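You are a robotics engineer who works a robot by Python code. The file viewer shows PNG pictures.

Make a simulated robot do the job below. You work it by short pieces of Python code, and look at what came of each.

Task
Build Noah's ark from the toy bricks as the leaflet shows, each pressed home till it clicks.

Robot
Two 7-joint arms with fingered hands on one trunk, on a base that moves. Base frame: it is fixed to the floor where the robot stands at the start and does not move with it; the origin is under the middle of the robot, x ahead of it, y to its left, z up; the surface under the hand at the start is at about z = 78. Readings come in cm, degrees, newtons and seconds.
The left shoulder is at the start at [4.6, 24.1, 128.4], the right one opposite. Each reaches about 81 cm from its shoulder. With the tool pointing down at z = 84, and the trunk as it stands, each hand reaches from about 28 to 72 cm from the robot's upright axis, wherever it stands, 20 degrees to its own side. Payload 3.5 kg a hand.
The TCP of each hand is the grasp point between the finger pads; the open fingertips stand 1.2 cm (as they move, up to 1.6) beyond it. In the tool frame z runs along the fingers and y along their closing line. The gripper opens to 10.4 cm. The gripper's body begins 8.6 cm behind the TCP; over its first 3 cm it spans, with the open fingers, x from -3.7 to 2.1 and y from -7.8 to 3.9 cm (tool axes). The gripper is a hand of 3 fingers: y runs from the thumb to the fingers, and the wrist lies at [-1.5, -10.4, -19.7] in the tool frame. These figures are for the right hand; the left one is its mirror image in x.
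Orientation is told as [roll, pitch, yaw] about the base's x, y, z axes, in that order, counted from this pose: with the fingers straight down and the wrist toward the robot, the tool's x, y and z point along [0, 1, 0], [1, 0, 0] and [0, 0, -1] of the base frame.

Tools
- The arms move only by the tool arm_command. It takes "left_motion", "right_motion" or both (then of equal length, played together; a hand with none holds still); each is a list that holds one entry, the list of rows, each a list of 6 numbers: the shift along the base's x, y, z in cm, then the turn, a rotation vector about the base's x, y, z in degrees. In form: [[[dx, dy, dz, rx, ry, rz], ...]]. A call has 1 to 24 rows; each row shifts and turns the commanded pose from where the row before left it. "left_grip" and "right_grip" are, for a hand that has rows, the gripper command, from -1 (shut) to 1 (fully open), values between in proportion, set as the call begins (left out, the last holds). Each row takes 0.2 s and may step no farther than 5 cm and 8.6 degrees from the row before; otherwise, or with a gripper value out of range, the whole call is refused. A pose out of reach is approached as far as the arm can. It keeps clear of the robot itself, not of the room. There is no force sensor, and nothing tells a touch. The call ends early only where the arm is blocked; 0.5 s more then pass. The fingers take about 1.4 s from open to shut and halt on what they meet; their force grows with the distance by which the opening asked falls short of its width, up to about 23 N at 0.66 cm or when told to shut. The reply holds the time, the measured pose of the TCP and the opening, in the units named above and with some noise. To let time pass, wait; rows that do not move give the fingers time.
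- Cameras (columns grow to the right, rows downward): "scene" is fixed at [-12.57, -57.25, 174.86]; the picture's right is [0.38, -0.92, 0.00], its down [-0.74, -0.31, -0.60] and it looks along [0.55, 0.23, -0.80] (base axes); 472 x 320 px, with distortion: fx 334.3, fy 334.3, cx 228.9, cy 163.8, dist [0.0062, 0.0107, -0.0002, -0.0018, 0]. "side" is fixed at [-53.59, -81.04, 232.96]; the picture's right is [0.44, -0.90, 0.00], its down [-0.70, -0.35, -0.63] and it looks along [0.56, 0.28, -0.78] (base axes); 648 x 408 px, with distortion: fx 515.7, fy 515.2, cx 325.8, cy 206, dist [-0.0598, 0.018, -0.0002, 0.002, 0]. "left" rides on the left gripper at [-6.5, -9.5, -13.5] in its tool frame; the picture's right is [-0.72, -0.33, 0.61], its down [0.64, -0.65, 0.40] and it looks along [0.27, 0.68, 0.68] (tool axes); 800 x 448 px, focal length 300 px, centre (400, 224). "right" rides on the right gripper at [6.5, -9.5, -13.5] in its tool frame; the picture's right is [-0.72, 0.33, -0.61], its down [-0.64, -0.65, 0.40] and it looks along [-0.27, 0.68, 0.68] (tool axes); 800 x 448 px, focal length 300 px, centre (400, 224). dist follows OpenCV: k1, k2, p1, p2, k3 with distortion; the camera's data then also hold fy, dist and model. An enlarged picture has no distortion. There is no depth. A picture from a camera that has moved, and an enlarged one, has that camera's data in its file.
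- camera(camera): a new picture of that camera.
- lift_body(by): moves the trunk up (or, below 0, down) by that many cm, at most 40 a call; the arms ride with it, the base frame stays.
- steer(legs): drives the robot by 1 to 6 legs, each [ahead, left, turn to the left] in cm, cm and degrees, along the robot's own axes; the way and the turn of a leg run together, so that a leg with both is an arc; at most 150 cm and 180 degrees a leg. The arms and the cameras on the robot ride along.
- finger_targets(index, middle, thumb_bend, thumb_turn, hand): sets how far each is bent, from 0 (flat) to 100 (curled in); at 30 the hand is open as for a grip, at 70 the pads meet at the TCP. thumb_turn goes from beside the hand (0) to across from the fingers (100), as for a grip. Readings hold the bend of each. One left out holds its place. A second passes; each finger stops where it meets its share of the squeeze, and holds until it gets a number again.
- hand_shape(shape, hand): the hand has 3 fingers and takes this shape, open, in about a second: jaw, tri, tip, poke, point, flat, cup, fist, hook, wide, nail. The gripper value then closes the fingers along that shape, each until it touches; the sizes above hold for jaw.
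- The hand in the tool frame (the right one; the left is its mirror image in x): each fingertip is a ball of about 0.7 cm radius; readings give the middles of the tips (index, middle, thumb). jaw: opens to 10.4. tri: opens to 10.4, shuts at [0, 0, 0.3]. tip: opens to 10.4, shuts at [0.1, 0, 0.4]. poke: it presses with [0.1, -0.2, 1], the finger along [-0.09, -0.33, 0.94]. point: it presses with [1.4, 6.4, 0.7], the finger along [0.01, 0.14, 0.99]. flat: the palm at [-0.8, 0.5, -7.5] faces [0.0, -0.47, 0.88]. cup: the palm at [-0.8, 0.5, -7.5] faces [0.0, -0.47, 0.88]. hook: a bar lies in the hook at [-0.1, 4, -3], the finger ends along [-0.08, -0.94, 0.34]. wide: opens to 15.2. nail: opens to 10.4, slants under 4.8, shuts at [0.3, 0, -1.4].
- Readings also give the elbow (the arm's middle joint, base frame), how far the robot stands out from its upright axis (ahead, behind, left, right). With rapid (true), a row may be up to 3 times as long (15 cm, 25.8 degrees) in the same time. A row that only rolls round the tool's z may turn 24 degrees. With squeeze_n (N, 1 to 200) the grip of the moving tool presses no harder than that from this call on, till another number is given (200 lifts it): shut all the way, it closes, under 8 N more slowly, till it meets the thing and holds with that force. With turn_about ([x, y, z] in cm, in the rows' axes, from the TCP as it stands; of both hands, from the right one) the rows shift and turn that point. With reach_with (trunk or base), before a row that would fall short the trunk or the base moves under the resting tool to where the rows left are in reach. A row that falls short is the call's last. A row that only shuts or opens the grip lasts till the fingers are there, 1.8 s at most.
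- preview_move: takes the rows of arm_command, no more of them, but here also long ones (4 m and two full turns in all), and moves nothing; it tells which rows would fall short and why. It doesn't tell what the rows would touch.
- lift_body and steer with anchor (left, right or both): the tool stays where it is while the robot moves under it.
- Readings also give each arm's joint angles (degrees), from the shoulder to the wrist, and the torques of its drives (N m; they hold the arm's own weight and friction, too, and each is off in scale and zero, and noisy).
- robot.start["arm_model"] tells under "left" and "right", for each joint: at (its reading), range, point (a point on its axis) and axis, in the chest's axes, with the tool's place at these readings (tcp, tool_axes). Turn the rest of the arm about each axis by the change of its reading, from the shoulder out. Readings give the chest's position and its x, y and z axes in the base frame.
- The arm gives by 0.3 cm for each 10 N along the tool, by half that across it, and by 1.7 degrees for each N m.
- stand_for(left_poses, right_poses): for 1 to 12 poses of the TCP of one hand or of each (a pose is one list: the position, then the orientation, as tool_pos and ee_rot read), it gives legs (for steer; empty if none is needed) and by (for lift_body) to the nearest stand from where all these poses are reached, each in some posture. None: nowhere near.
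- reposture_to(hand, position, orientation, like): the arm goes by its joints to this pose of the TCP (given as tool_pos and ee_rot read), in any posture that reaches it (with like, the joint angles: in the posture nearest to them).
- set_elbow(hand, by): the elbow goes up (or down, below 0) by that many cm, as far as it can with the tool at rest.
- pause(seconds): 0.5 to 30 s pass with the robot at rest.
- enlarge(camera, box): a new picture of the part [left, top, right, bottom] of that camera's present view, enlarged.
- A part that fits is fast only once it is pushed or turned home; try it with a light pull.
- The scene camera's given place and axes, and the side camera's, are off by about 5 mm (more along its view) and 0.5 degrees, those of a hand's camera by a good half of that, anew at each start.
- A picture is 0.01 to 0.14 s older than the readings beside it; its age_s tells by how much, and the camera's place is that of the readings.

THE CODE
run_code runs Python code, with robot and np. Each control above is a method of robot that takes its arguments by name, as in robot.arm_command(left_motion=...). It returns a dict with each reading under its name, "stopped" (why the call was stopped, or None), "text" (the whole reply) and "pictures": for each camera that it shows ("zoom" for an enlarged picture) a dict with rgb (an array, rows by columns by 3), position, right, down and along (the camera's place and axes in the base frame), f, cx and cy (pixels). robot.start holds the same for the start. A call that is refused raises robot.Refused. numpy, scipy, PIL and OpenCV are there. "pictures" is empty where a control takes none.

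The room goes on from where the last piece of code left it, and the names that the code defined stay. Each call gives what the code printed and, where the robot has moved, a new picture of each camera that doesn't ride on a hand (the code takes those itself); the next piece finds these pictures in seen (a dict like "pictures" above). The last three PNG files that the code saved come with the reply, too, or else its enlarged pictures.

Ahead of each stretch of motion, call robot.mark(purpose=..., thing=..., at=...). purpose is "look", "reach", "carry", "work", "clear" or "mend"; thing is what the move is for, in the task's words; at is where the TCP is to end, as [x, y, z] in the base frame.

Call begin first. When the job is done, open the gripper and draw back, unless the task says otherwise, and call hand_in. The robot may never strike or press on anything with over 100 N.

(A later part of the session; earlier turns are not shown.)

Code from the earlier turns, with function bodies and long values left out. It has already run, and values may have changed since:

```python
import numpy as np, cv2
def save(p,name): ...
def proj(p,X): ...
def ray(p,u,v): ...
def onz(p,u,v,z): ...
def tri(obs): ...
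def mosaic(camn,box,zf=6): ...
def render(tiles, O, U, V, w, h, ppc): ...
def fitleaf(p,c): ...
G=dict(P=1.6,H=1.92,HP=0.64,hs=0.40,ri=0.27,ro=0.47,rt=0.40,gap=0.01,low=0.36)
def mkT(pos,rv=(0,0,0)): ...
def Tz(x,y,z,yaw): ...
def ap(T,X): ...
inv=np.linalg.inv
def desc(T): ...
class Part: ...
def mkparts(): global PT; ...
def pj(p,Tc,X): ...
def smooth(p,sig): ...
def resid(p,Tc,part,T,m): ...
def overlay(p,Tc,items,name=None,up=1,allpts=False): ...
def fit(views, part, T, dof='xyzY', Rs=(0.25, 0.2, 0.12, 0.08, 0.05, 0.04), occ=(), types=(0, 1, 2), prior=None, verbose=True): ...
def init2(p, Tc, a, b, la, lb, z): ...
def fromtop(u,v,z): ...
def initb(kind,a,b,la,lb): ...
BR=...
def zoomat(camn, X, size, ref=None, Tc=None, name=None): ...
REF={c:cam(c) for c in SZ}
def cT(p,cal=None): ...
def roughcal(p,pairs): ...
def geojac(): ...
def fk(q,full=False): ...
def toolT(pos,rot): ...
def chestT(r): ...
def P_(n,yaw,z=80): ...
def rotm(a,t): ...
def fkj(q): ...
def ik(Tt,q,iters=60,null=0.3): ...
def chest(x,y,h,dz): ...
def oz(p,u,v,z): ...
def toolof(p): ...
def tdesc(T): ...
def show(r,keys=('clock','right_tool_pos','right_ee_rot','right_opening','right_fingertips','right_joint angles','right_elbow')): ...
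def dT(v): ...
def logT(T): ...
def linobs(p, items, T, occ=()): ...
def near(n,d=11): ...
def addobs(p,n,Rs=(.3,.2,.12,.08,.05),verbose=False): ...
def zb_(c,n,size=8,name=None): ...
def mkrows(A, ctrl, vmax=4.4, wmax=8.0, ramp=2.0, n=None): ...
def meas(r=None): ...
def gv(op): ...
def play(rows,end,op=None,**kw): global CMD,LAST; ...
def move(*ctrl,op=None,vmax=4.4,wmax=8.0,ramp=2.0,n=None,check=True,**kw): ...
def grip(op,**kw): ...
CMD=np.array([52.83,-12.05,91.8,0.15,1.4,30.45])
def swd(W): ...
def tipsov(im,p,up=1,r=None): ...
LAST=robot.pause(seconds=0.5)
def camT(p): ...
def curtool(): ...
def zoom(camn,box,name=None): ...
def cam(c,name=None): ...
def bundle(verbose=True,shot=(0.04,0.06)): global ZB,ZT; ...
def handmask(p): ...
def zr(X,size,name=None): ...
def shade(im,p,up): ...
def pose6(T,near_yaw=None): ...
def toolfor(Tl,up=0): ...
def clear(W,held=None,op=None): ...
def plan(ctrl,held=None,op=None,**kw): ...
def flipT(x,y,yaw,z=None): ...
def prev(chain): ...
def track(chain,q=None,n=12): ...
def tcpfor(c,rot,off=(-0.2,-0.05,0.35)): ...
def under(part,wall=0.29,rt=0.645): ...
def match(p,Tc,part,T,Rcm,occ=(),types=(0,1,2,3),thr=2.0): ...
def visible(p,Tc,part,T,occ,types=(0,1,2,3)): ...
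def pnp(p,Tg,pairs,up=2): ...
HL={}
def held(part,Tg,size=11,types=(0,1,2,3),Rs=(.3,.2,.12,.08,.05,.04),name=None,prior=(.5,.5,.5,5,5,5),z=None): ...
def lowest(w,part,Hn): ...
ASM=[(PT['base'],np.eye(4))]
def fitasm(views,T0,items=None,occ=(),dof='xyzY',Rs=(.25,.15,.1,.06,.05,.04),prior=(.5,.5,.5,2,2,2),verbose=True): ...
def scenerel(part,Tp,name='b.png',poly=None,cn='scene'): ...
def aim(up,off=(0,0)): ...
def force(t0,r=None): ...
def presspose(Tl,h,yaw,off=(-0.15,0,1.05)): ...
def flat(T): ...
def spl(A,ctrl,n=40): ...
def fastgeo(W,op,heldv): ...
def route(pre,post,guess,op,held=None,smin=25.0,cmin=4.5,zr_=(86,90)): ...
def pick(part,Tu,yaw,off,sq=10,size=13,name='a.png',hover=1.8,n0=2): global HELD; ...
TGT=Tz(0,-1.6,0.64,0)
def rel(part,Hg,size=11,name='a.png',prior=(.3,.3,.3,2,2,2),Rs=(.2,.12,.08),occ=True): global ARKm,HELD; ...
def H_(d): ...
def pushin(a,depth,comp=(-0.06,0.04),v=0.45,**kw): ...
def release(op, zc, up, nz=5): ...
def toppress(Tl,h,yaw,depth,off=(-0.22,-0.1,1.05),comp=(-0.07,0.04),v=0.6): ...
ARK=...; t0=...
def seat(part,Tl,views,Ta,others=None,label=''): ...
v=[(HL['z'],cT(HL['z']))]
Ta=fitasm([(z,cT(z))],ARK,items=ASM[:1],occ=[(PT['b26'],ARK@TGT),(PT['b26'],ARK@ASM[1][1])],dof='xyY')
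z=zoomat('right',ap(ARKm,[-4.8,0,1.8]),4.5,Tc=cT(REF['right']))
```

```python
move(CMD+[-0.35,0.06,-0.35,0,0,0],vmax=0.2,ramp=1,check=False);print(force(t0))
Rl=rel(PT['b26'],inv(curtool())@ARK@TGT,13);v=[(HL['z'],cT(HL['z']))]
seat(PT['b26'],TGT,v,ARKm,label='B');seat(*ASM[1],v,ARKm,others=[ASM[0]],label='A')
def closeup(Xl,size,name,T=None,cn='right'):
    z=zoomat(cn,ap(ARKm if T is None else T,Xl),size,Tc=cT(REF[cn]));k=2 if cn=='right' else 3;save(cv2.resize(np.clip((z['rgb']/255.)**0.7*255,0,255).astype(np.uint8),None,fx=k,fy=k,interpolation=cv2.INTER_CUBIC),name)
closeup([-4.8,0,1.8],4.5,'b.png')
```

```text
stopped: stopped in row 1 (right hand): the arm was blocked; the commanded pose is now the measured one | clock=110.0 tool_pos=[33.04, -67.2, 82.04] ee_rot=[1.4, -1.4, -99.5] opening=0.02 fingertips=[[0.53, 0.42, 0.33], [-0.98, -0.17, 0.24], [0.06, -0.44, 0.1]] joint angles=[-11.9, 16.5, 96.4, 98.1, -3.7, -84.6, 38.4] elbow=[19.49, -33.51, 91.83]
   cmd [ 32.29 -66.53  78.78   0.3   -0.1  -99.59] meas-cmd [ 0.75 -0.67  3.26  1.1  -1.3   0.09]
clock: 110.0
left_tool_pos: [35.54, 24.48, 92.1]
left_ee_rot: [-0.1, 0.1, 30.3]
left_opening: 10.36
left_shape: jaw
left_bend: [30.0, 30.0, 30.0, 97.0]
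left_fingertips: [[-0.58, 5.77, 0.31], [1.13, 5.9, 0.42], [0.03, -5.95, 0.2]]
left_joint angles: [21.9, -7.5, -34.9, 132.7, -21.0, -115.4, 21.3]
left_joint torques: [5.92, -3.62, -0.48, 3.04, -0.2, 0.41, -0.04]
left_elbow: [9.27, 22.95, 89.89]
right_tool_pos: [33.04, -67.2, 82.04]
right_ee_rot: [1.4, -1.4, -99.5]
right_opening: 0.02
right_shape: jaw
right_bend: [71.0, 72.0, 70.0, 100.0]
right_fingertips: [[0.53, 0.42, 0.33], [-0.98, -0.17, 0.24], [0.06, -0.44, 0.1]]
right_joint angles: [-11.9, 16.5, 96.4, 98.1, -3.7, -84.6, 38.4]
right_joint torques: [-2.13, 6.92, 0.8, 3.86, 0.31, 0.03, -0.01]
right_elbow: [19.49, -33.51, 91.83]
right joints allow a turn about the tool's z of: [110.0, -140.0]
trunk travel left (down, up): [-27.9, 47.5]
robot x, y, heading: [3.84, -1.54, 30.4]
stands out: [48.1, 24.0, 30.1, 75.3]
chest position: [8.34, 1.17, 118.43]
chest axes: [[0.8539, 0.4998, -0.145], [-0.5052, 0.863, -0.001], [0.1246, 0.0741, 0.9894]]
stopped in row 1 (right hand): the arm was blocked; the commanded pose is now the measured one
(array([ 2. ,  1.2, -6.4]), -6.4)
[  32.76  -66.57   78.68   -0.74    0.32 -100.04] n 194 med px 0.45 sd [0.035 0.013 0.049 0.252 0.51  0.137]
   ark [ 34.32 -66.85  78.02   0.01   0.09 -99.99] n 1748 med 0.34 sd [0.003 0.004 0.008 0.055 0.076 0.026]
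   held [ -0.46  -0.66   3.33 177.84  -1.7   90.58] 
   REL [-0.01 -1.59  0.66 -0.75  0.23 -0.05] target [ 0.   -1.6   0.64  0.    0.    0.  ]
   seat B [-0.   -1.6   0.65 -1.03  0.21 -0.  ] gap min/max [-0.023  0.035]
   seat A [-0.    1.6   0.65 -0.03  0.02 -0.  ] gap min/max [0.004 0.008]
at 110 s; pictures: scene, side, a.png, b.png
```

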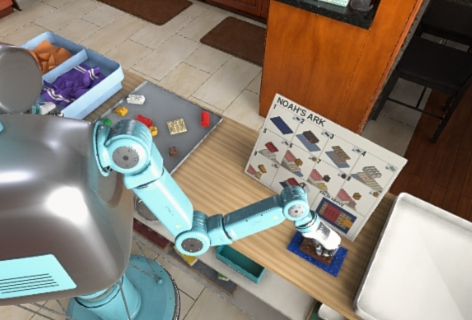

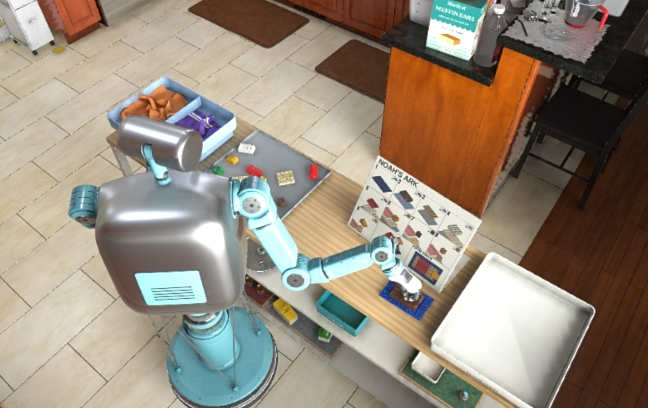

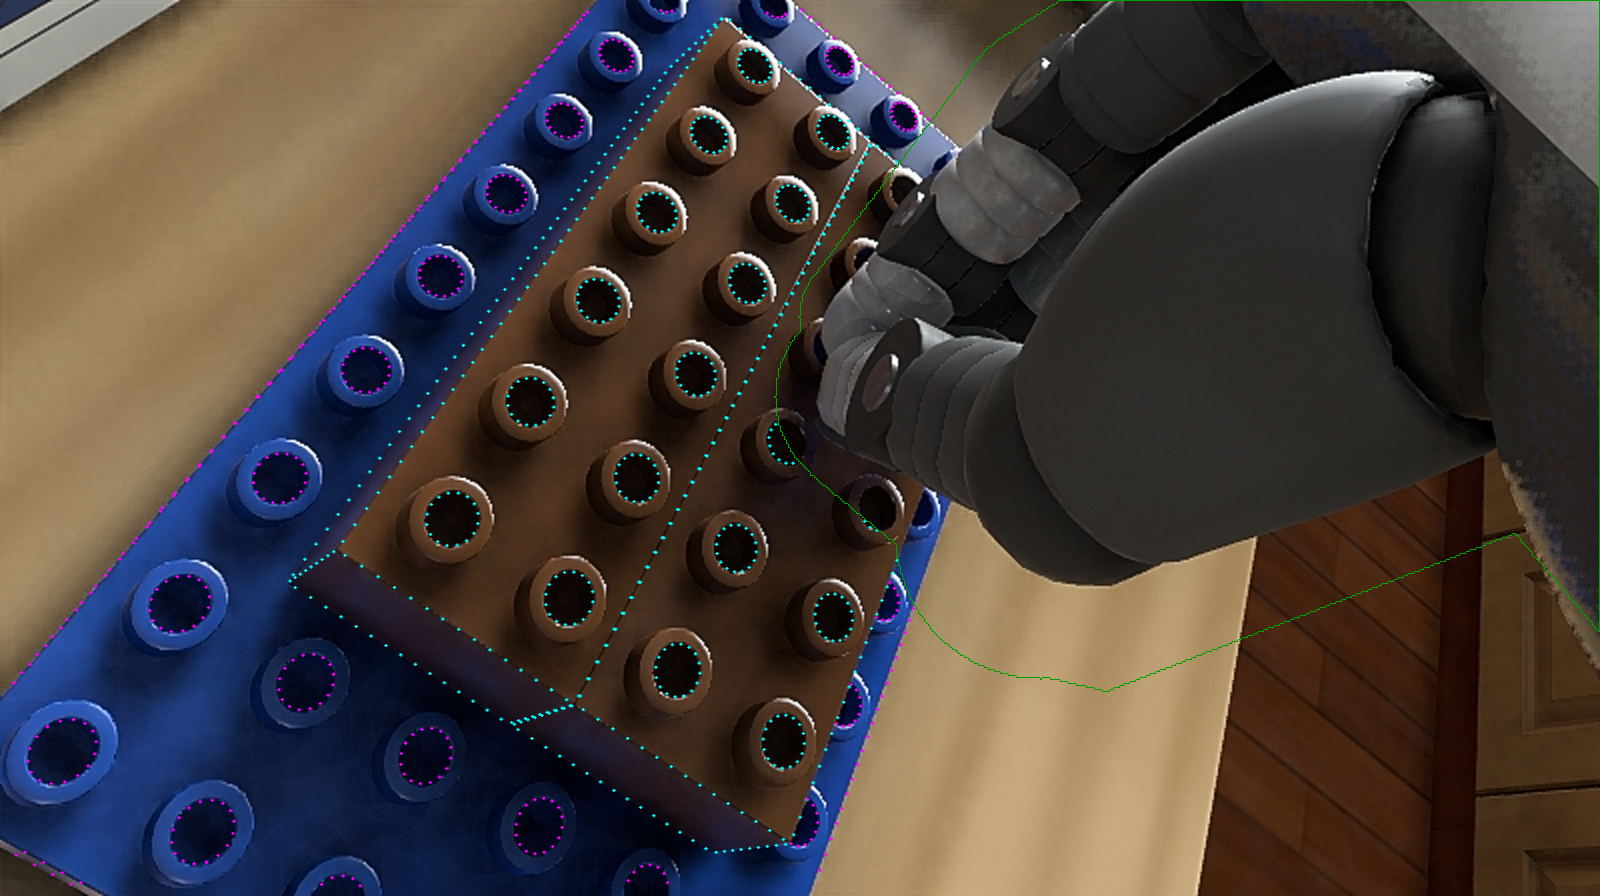

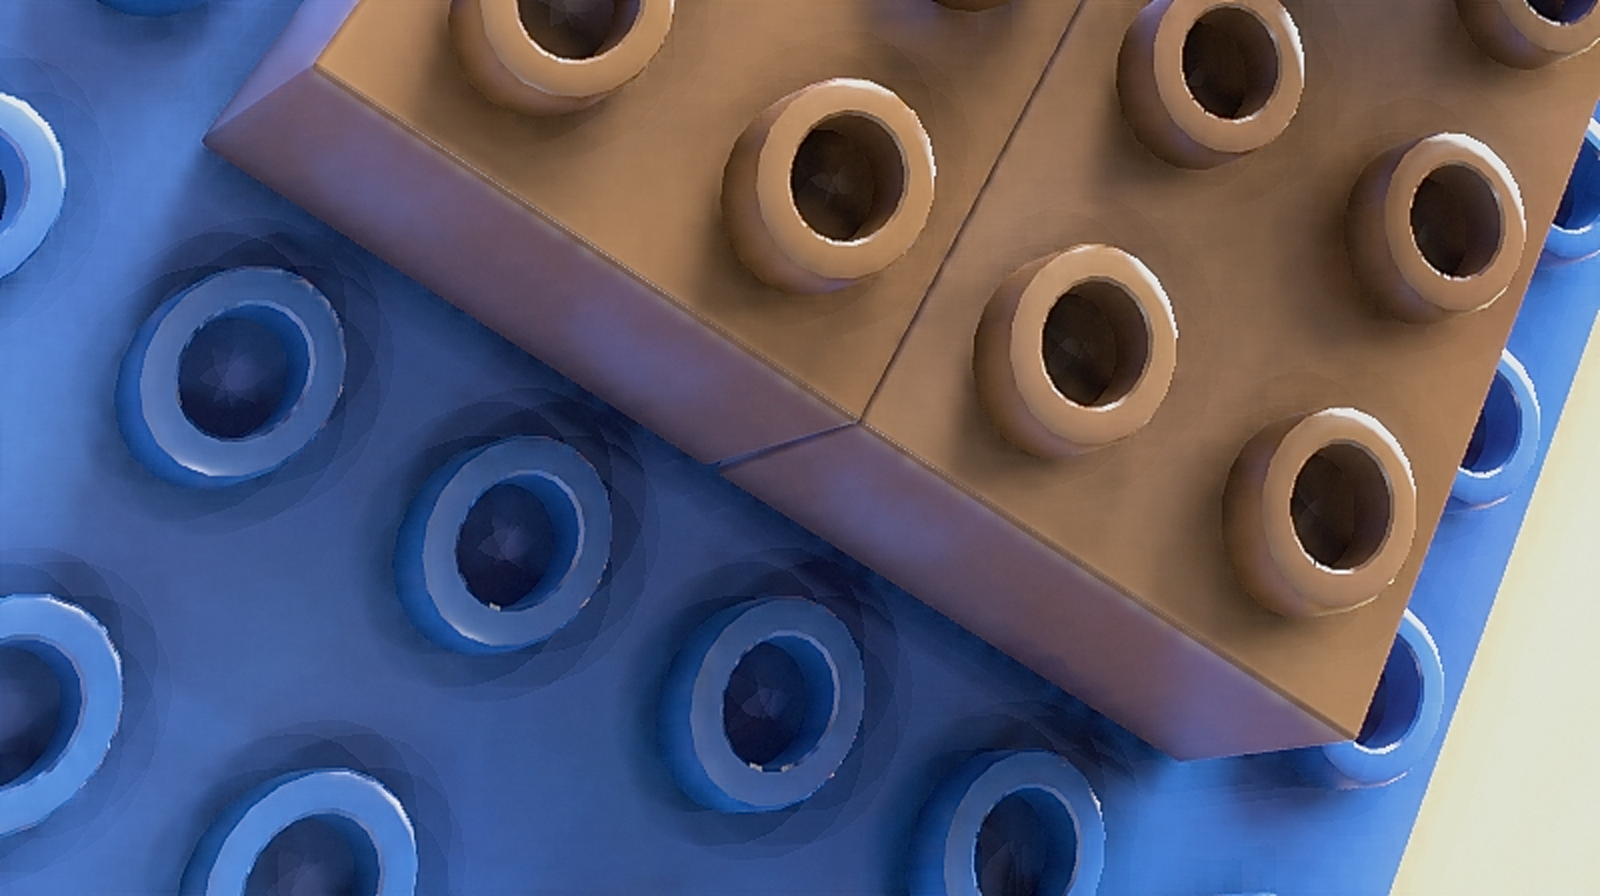

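```python
def sync():
    global CMD
    t=robot.preview_move(right_motion=[[[0,0,0,0,0,0]]])['text'].split(': ')[-1];tips=np.array(eval(t));m=meas()
    d=(tips-ap(curtool(),LAST['right_fingertips'])).mean(0);print('sync',np.round(d,2));CMD=m+np.r_[d,0,0,0]
sync();ARK=flat(ARKm)
Pp=presspose(Tz(0,-0.6,0,0)@TGT,G['H'],0,(-0.15,-0.05,1.05));print(Pp,CMD)
r0,W0=mkrows(CMD,[CMD+[0,0,0.9,0,0,0],Pp+[-0.15,0.05,0.9,0,0,0],Pp+[-0.15,0.05,0.3,0,0,0]],vmax=0.7,ramp=1)
r2,W2=mkrows(W0[-1],[Pp+[-0.4,0.15,-2.45,0,0,0]],vmax=0.6,ramp=1)
play(r0+r2,W2[-1]);print(force(t0))
Rl=rel(PT['b26'],inv(curtool())@ARK@TGT,13);v=[(HL['z'],cT(HL['z']))]
seat(PT['b26'],TGT,v,ARKm,label='B');seat(*ASM[1],v,ARKm,others=[ASM[0]],label='A');closeup([-4.8,0,1.8],4.5,'b.png');closeup([0,0,2],11,'c.png',cn='scene')
```

```text
sync [ 0.07  0.09 -0.38]
[ 32.29240819 -66.5436155   82.005        0.           0.         -99.99      ] [ 33.1132604  -67.11087202  81.66125596   1.4         -1.4        -99.5       ]
stopped: None | clock=112.3 tool_pos=[32.15, -66.58, 81.96] ee_rot=[0.9, -1.5, -99.6] opening=0.02 fingertips=[[0.36, 0.41, 0.23], [-0.98, -0.17, 0.24], [-0.12, -0.24, 0.13]] joint angles=[-12.1, 15.3, 96.8, 99.0, -3.7, -84.8, 37.9] elbow=[19.25, -33.06, 92.02]
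   cmd [ 31.89 -66.39  79.55   0.     0.   -99.99] meas-cmd [ 0.26 -0.19  2.41  0.9  -1.5   0.39]
(array([ -0.4,  -3.5, -40.4]), -38.7)
[ 32.88 -66.64  78.63   0.28   0.11 -99.92] n 192 med px 0.37 sd [0.025 0.014 0.026 0.178 0.472 0.158]
   ark [ 34.43 -66.93  77.96   0.02  -0.06 -99.85] n 1713 med 0.34 sd [0.003 0.004 0.008 0.053 0.076 0.027]
   held [  0.68  -0.15   3.34 179.38  -1.61  90.35] 
   REL [-0.02 -1.58  0.67  0.26  0.18 -0.08] target [ 0.   -1.6   0.64  0.    0.    0.  ]
   seat B [ 0.   -1.6   0.64  0.16  0.03 -0.  ] gap min/max [-0.     0.009]
   seat A [ 0.    1.6   0.64 -0.   -0.01  0.  ] gap min/max [0.002 0.004]
at 112 s; pictures: scene, side, a.png, b.png, c.png
```

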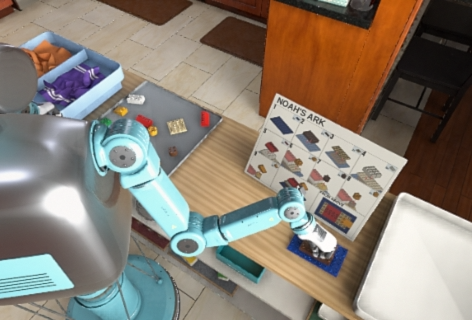

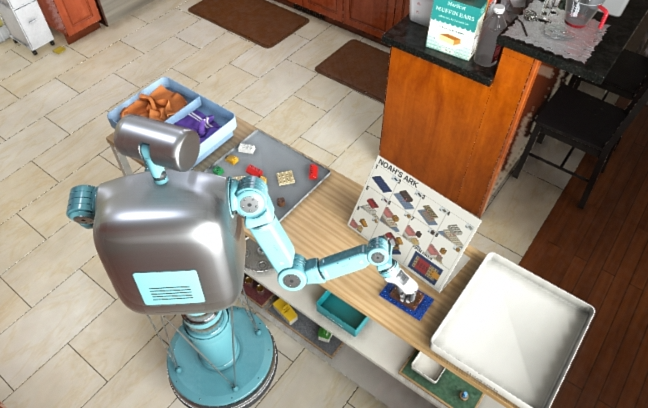

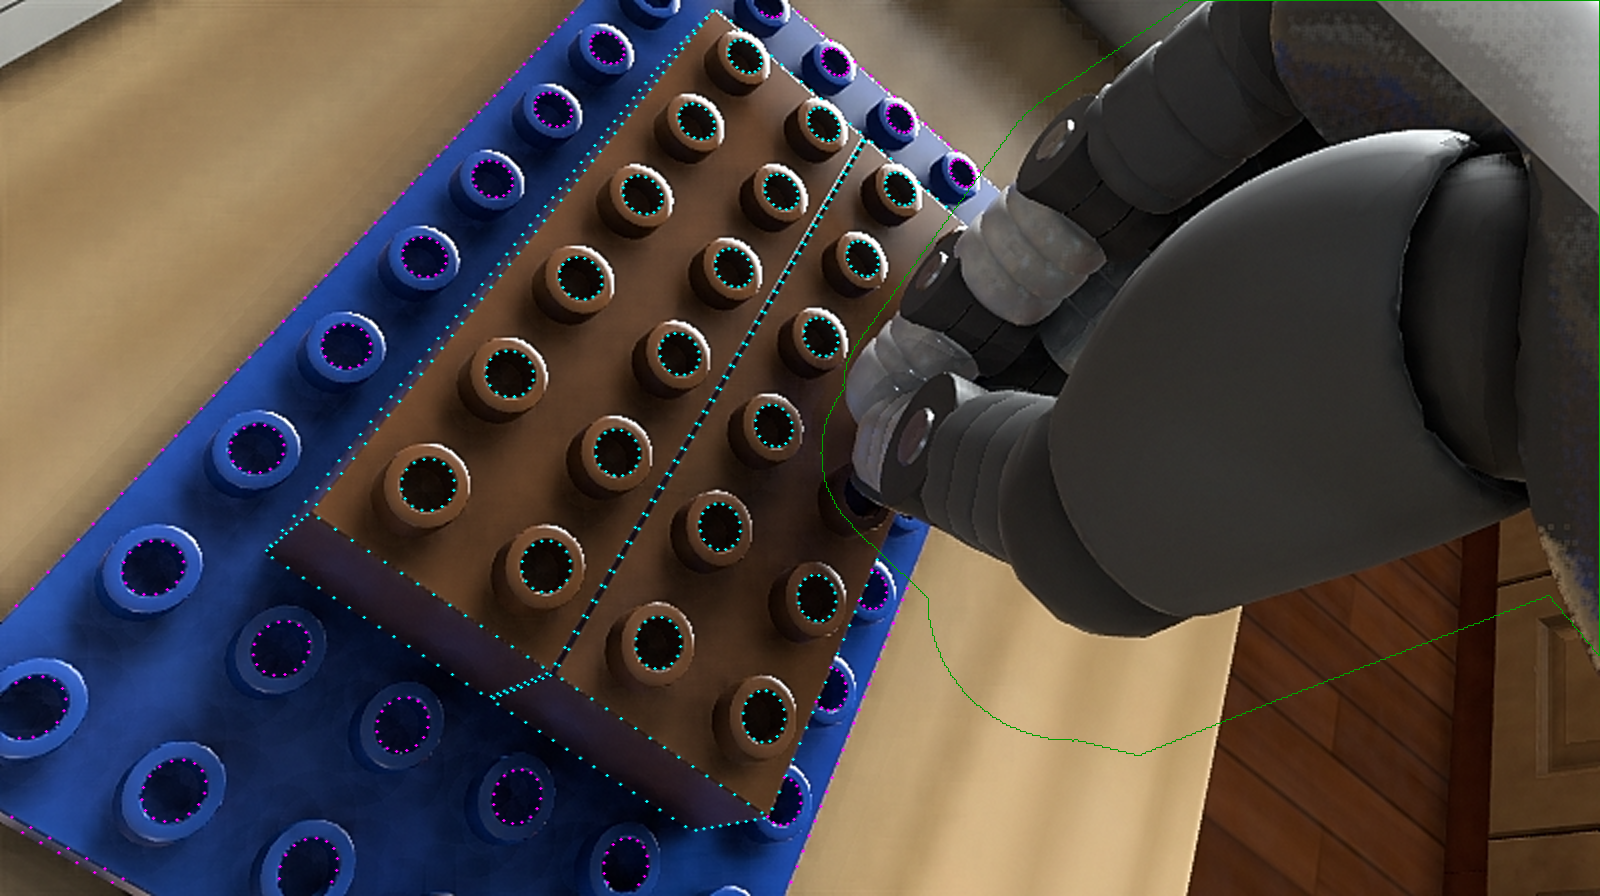

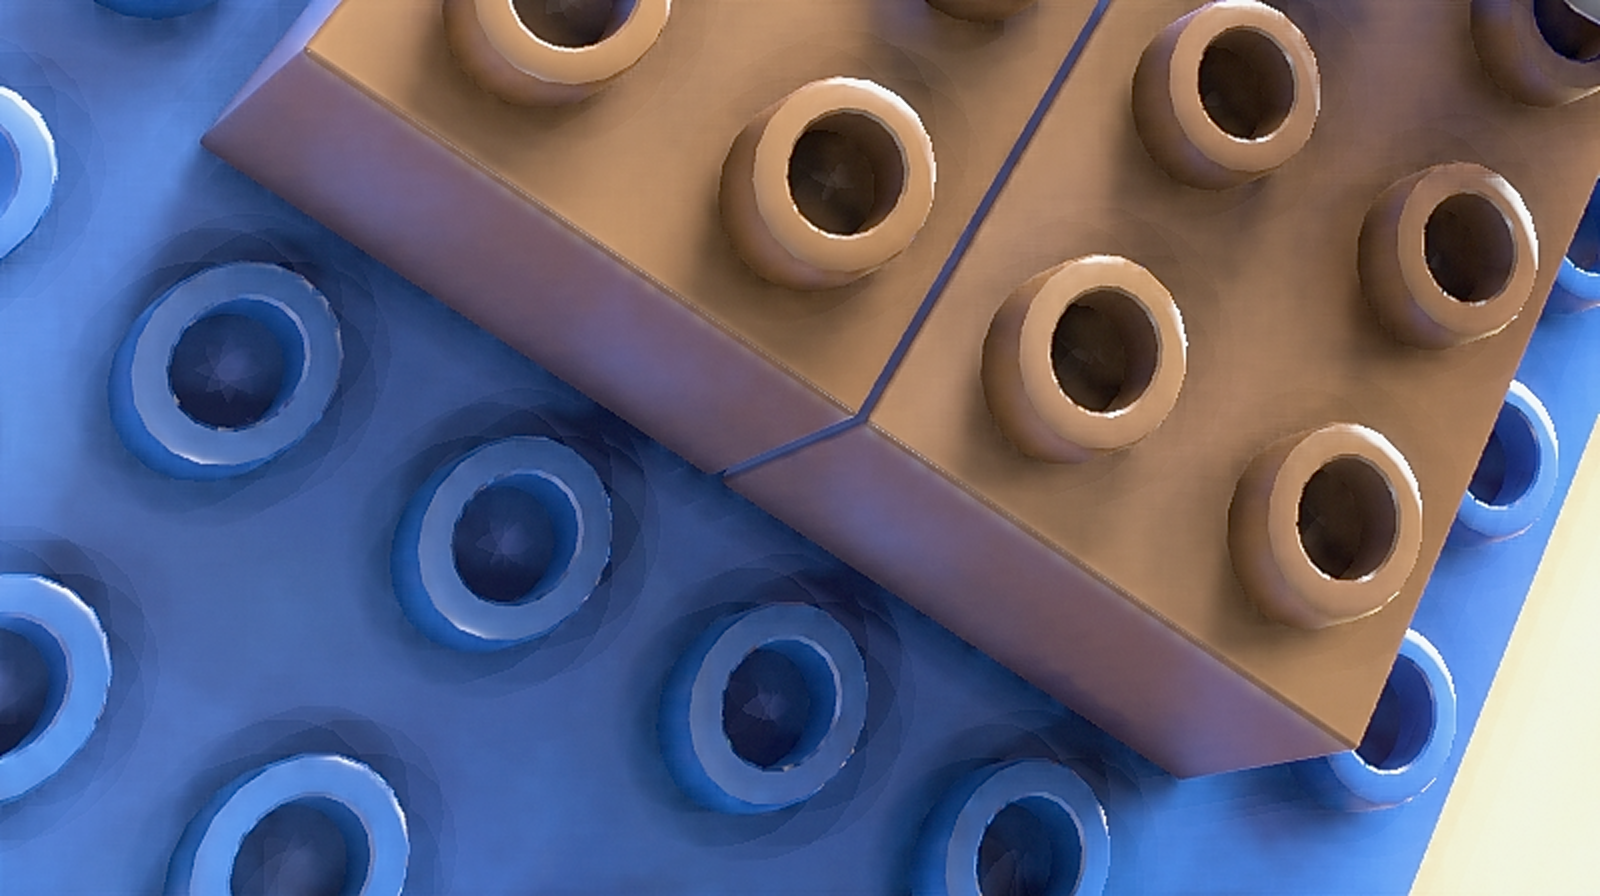

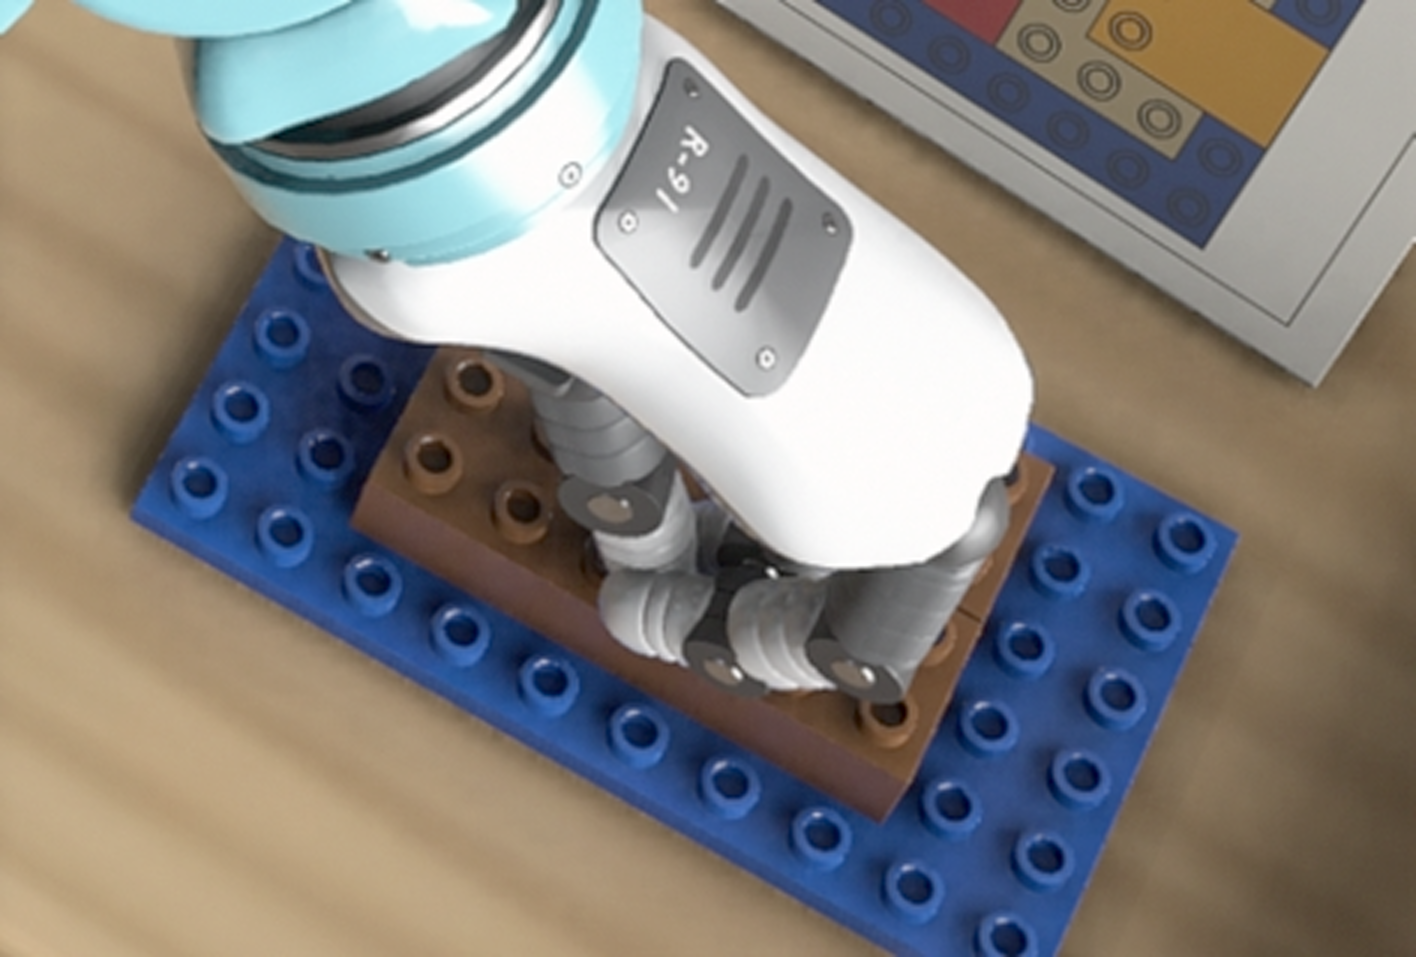

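```python
ASM.append((PT['b26'],Tz(0,-1.6,0.64,0)));del BR['brownB']
robot.mark(purpose='clear',thing='second brown 2x6 brick',at=[32.2,-66.5,83.2])
move([32.15,-66.5,83.2,0,0,-99.8],vmax=2.5,ramp=1,check=False)
Tk=BR['tanB'][1];Gp=tcpfor(Tk[:3,3],[0,0,desc(Tk)[5]+90],off=(-0.12,-0.03,1.15));print(Gp)
ctrl=route([[32.3,-65.8,86.5,0,0,-95]],[Gp+[-0.5,-1.5,6.3,0,0,-2],Gp+[0,0,2.2,0,0,0]],[[37,-50,86,-40],[44,-34,86,10],[56,-19,86,28]],7.7)
s,c,ok,W=plan(ctrl,op=7.7,vmax=4.8,wmax=8.4);print(np.round(W,1)[:,[0,1,2,5]].tolist())
if ok and c>3.5:
    robot.mark(purpose='reach',thing='first tan 4x4 plate',at=[float(x) for x in Gp[:3]])
    move(*ctrl,op=7.7,vmax=4.8,wmax=8.4);cam('right','r.png')
    z=zr(ap(Tk,[0,0,1]),11);Tu=fit([(z,cT(z))],PT['p44'],Tk,dof='xyzY');save(shade(overlay(z,cT(z),[(PT['p44'],Tu)],None,2),z,2),'b.png');print(desc(Tk))
```

```text
stopped: None | clock=113.3 tool_pos=[32.04, -66.56, 83.1] ee_rot=[0.0, -0.1, -99.8] opening=0.02 fingertips=[[0.54, 0.4, 0.29], [-0.98, -0.17, 0.24], [-0.04, -0.28, 0.1]] joint angles=[-12.6, 16.7, 97.6, 100.4, -3.0, -89.1, 36.9] elbow=[19.22, -33.67, 92.29]
   cmd [ 32.15 -66.5   83.2    0.     0.   -99.8 ] meas-cmd [-0.11 -0.06 -0.1   0.   -0.1   0.  ]
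[62.64651997 -3.85768099 79.49003189  0.          0.         41.1       ]
[[38.4, -51.8, 86.0, -54.5], [42.6, -39.3, 86.0, -8.9], [52.8, -24.0, 86.0, 22.5]]
rows 22 swd min/max 25.0 41.5 at [ 47.8 -31.5  86.    0.    0.    6. ] leaflet 4.5 at [ 47.8 -31.5  86.    0.    0.    6. ]
every row is in reach
[[32.2, -66.5, 83.2, -99.8], [32.3, -66.1, 84.1, -97.8], [33.0, -64.4, 85.3, -91.7], [34.0, -61.8, 85.9, -83.6], [35.1, -59.2, 86.1, -75.4], [36.2, -56.5, 86.2, -67.3], [37.3, -53.9, 86.1, -59.1], [38.3, -51.4, 86.1, -51.0], [39.3, -48.9, 86.1, -42.8], [40.2, -46.4, 86.0, -34.7], [41.2, -43.9, 86.0, -26.5], [42.4, -41.3, 86.0, -18.4], [43.8, -38.5, 86.0, -10.2], [45.6, -35.3, 86.0, -2.1], [47.8, -31.5, 86.0, 6.0], [50.2, -27.5, 86.0, 13.2], [52.6, -23.5, 86.0, 19.3], [54.8, -19.4, 85.9, 24.5], [57.0, -15.3, 85.8, 29.2], [59.1, -11.2, 85.4, 33.5], [61.2, -7.1, 84.4, 37.7], [62.4, -4.4, 82.7, 40.4], [62.6, -3.9, 81.7, 41.1]]
stopped: None | clock=118.2 tool_pos=[62.57, -3.89, 81.75] ee_rot=[-0.2, -0.2, 41.1] opening=7.81 fingertips=[[0.59, 4.47, 0.41], [-1.07, 4.53, 0.35], [-0.02, -4.77, 0.28]] joint angles=[15.0, 24.0, 3.3, 110.5, 29.1, -79.6, -4.4] elbow=[34.01, -26.48, 91.37]
   cmd [62.65 -3.86 81.69  0.    0.   41.1 ] meas-cmd [-0.08 -0.03  0.06 -0.2  -0.2   0.  ]
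[ 62.77  -4.07  78.43   0.     0.   -48.99] n 327 med px 0.32 sd [0.013 0.005 0.019 0.088]
[ 62.7   -3.97  78.34   0.     0.   -48.9 ]
at 118 s; pictures: scene, side, r.png, b.png
```

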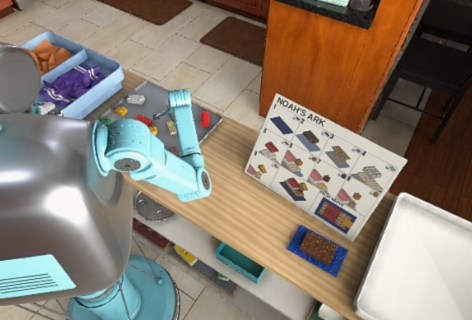

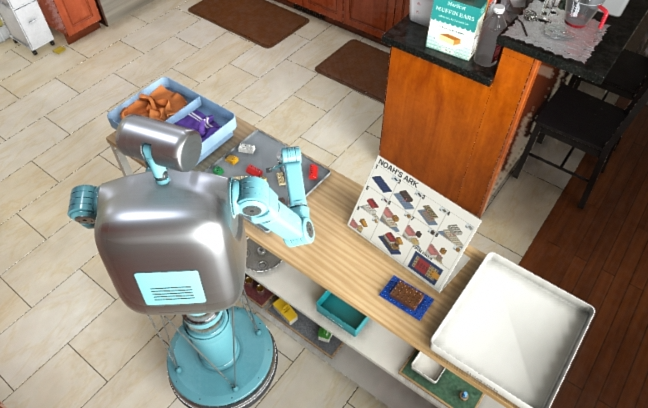

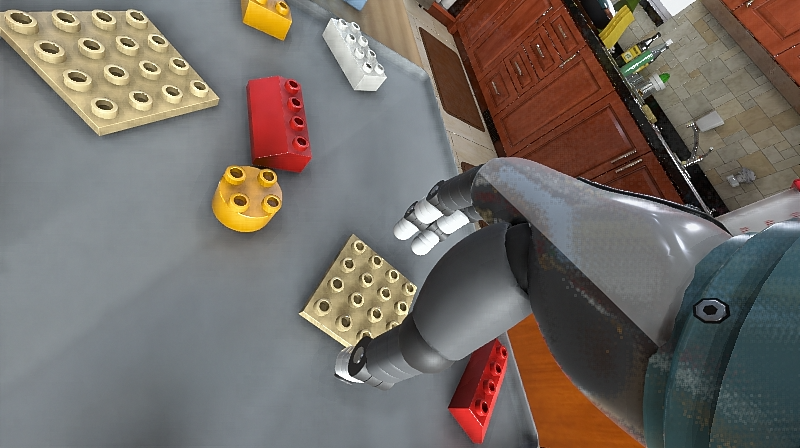

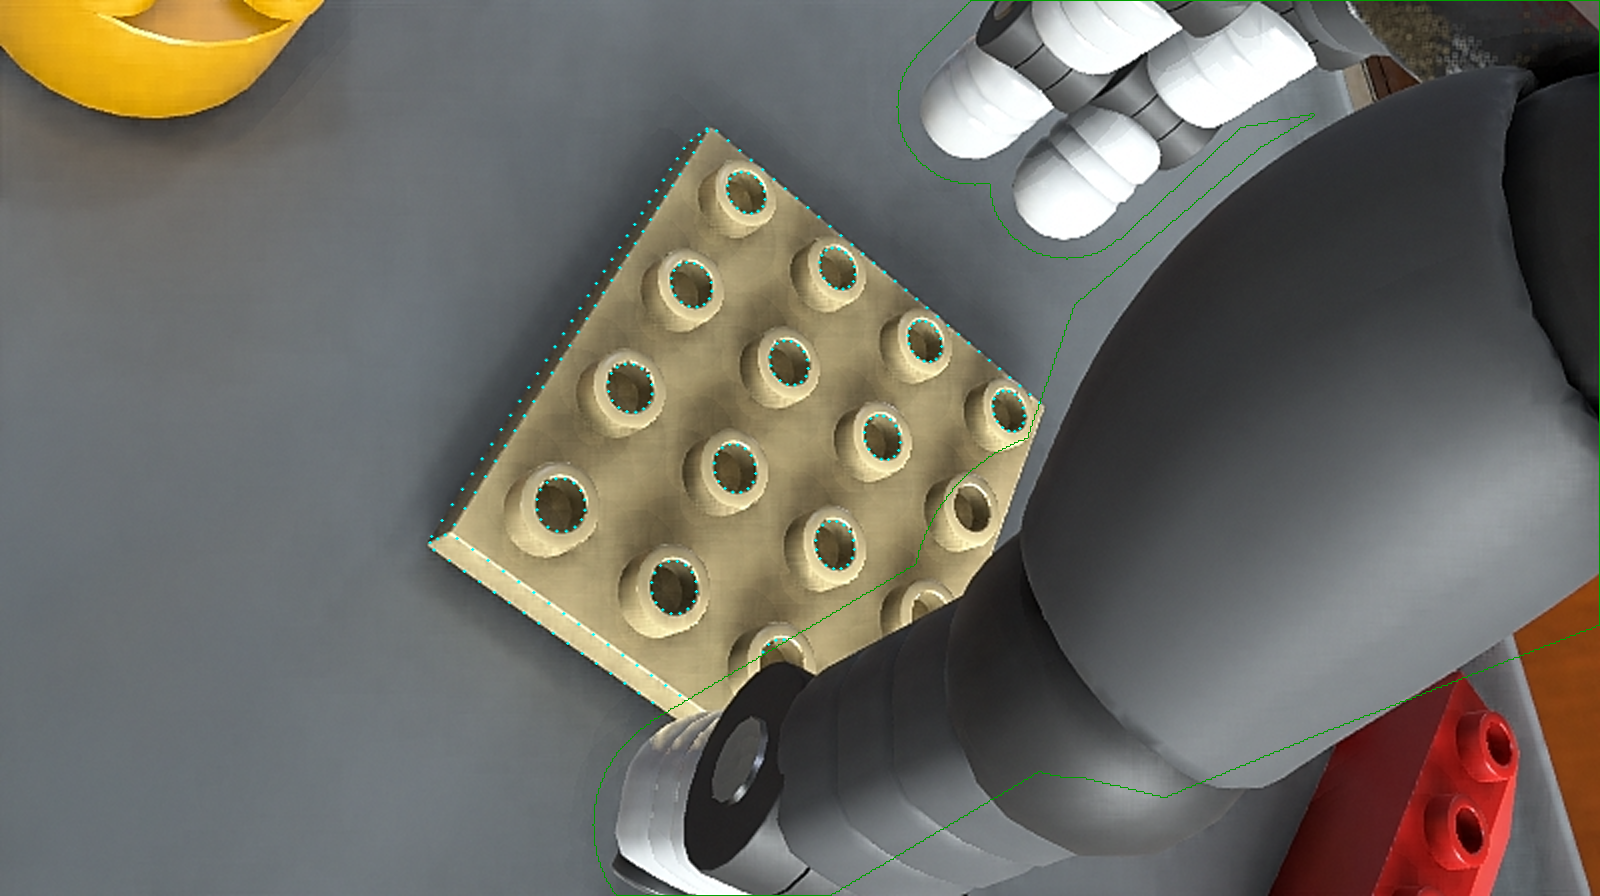

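```python
t0=LAST['right_joint torques'];err=meas()-CMD
g=tcpfor(Tu[:3,3],[0,0,desc(Tu)[5]+90],(-0.12,-0.1,1.0))-err
move(g+[0,0,1.0,0,0,0],g,vmax=0.9);print(force(t0))
cam('right');z=zr(ap(Tu,[0,0,1]),11);T1=fit([(z,cT(z))],PT['p44'],Tu,dof='xyzY');print('in tool',desc(inv(curtool())@T1));save(tipsov(overlay(z,cT(z),[(PT['p44'],T1)],None,2),z,2),'a.png')
pl=cam('left');print(pj(pl,cT(pl),Tu[None,:3,3]))
z=zoomat('side',Tu[:3,3],10,Tc=cT(REF['side']),name='b.png')
```

```text
stopped: None | clock=119.7 tool_pos=[62.94, -3.78, 79.43] ee_rot=[-0.1, -0.1, 41.3] opening=7.77 fingertips=[[0.59, 4.47, 0.41], [-1.07, 4.47, 0.32], [-0.02, -4.77, 0.28]] joint angles=[14.2, 23.4, 2.7, 106.8, 28.7, -75.4, -6.0] elbow=[33.15, -26.13, 91.13]
   cmd [62.85 -3.88 79.37  0.2   0.2  41.01] meas-cmd [ 0.09  0.1   0.06 -0.3  -0.3   0.29]
(array([-1.5, -0.1, -4.3]), -5.3)
[ 62.74  -3.94  78.3    0.     0.   -48.84] n 296 med px 0.35 sd [0.014 0.005 0.019 0.105]
in tool [   0.01   -0.26    1.13  179.9    -0.1  -179.86]
[[851.10444223 -64.12760012]]
at 120 s; pictures: scene, side, a.png, b.png
```

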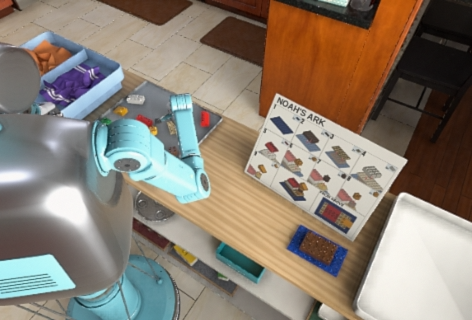

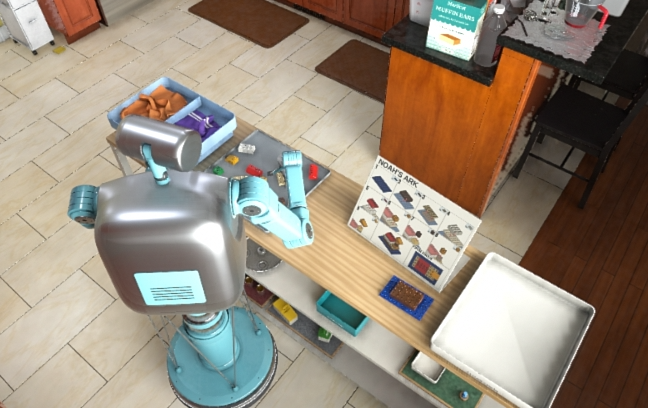

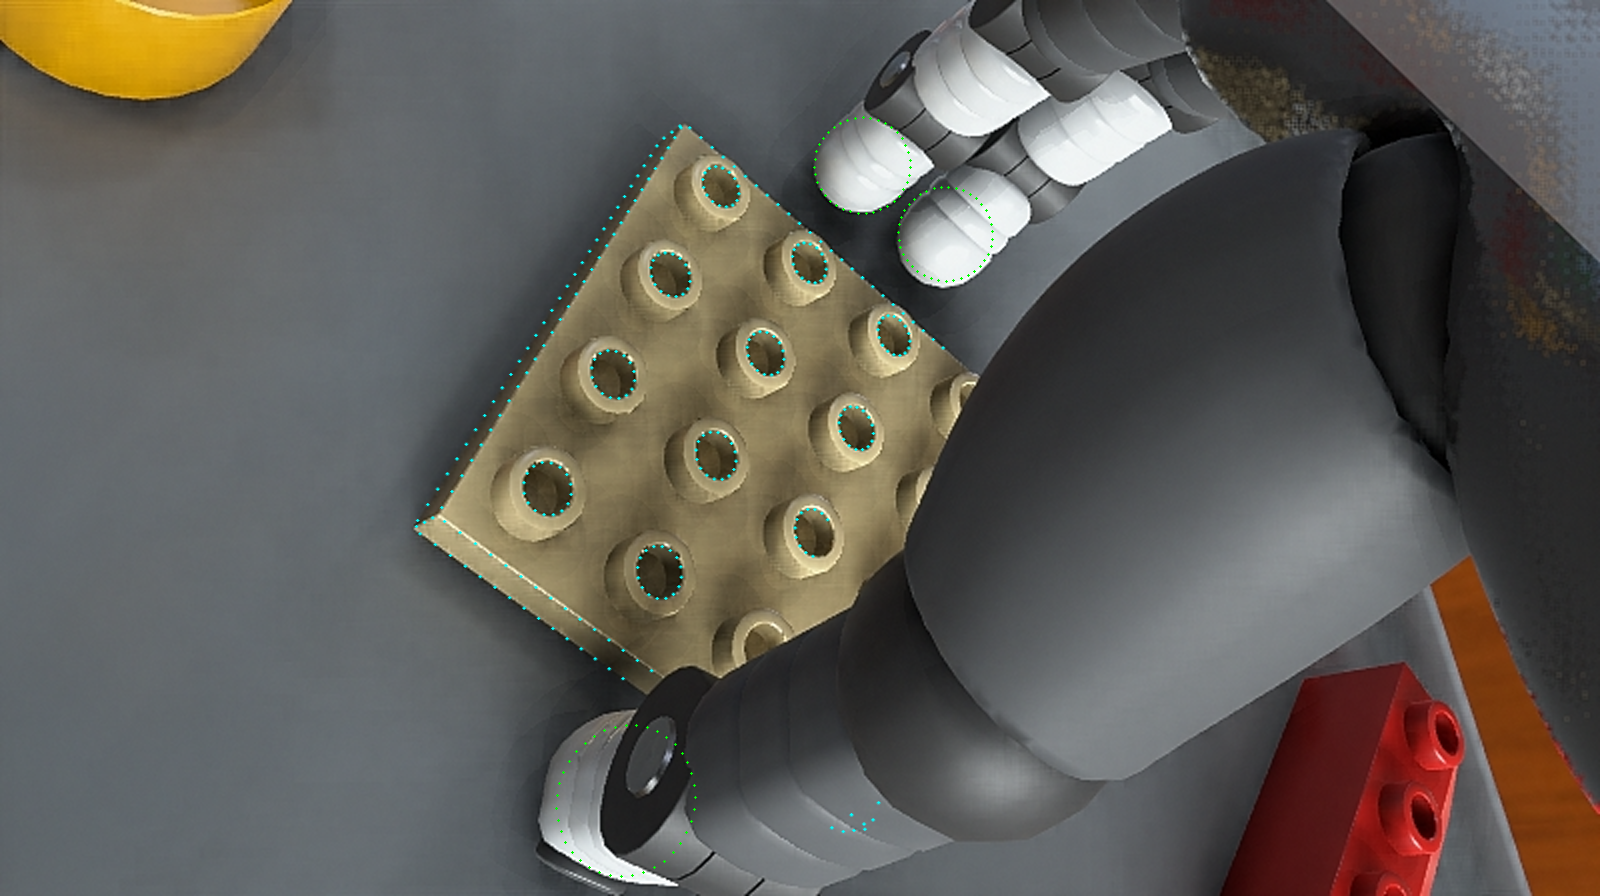

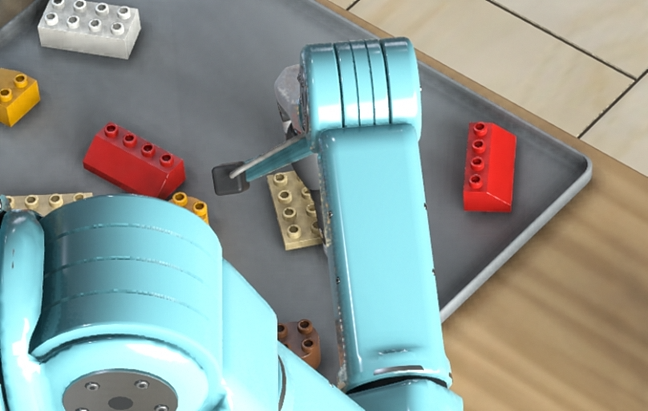

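```python
play([[0,0,-0.08,0,0,0],[0.]*6],CMD+[0,0,-0.08,0,0,0],0,squeeze_n=5)
if LAST['right_opening']>6.6: grip(0,squeeze_n=5)
P44=PT['p44'];Ha=held(P44,T1,11,name='a.png',prior=(.3,.3,.3,3,3,3))
```

```text
stopped: None | clock=120.9 tool_pos=[62.98, -3.76, 79.73] ee_rot=[-0.2, -0.4, 41.3] opening=6.15 fingertips=[[0.64, 3.29, 0.38], [-1.17, 3.64, 0.41], [0.02, -4.29, 0.31]] joint angles=[14.1, 23.4, 2.7, 106.9, 28.7, -75.2, -6.0] elbow=[33.55, -26.03, 91.09]
   cmd [62.85 -3.88 79.29  0.2   0.2  41.01] meas-cmd [ 0.13  0.12  0.44 -0.4  -0.6   0.29]
[ 62.67  -4.09  78.54  -0.09   0.   -48.  ] n 265 med px 0.35 sd [0.026 0.01  0.033 0.312 0.331 0.128]
   in tool [ -0.03  -0.46   1.19 179.51  -0.21 179.3 ]
at 121 s; pictures: scene, side, a.png
```

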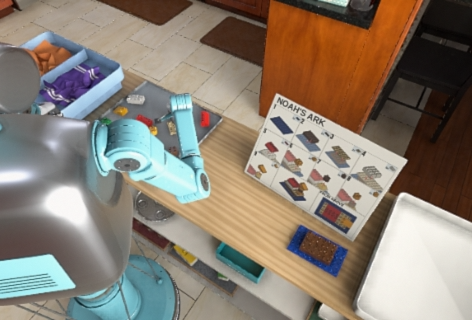

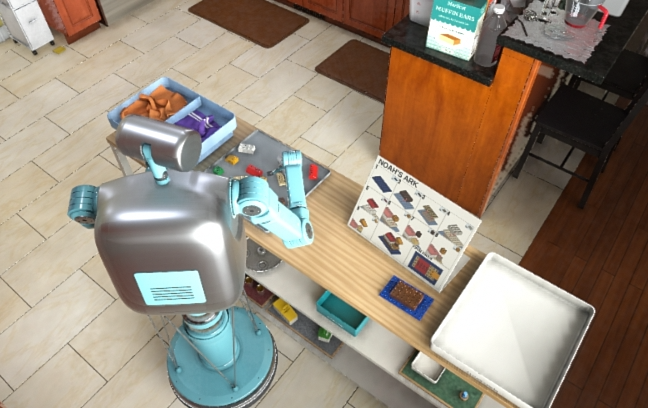

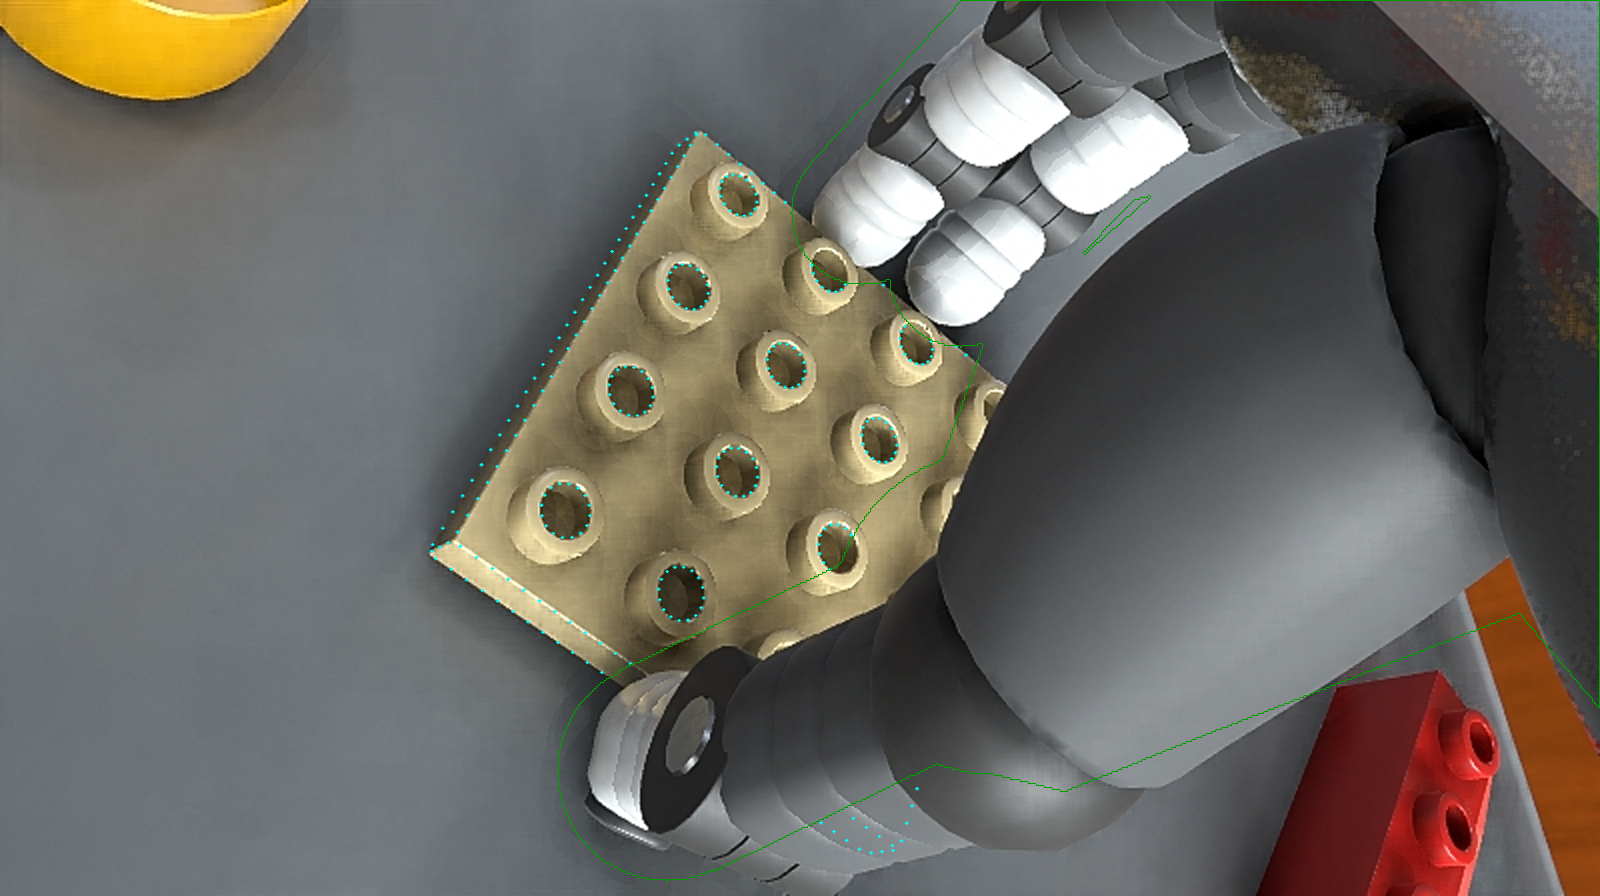

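```python
robot.mark(purpose='carry',thing='first tan 4x4 plate',at=[33.8,-70.1,81.7])
rows=[[0.]*6]+[[0,0,d,0,0,0] for d in (0.15,0.3,0.5,0.5,0.25)]
play(rows,CMD+[0,0,1.7,0,0,0])
Hb=held(P44,curtool()@Ha,11,name='a.png',prior=(.3,.3,.5,5,5,3),Rs=(.4,.3,.2,.12,.08,.05,.04));print(np.round(logT(inv(Ha)@Hb),2))
```

```text
stopped: None | clock=122.6 tool_pos=[62.77, -3.81, 80.92] ee_rot=[-0.1, 0.3, 41.2] opening=3.41 fingertips=[[0.61, 2.08, 0.4], [-1.18, 2.28, 0.36], [0.07, -2.67, 0.36]] joint angles=[15.1, 24.0, 2.9, 108.8, 29.3, -78.4, -4.9] elbow=[33.86, -26.24, 91.5]
   cmd [62.85 -3.88 80.99  0.2   0.2  41.01] meas-cmd [-0.08  0.07 -0.07 -0.3   0.1   0.19]
[ 61.99  -3.96  80.65  -3.23   1.58 -44.06] n 101 med px 0.59 sd [0.07  0.035 0.094 1.248 0.866 0.334]
   in tool [  0.4   -0.69   0.28 177.07  -1.65 175.25]
[-0.44 -0.23  0.9  -2.51  1.32  4.1 ]
at 123 s; pictures: scene, side, a.png
```

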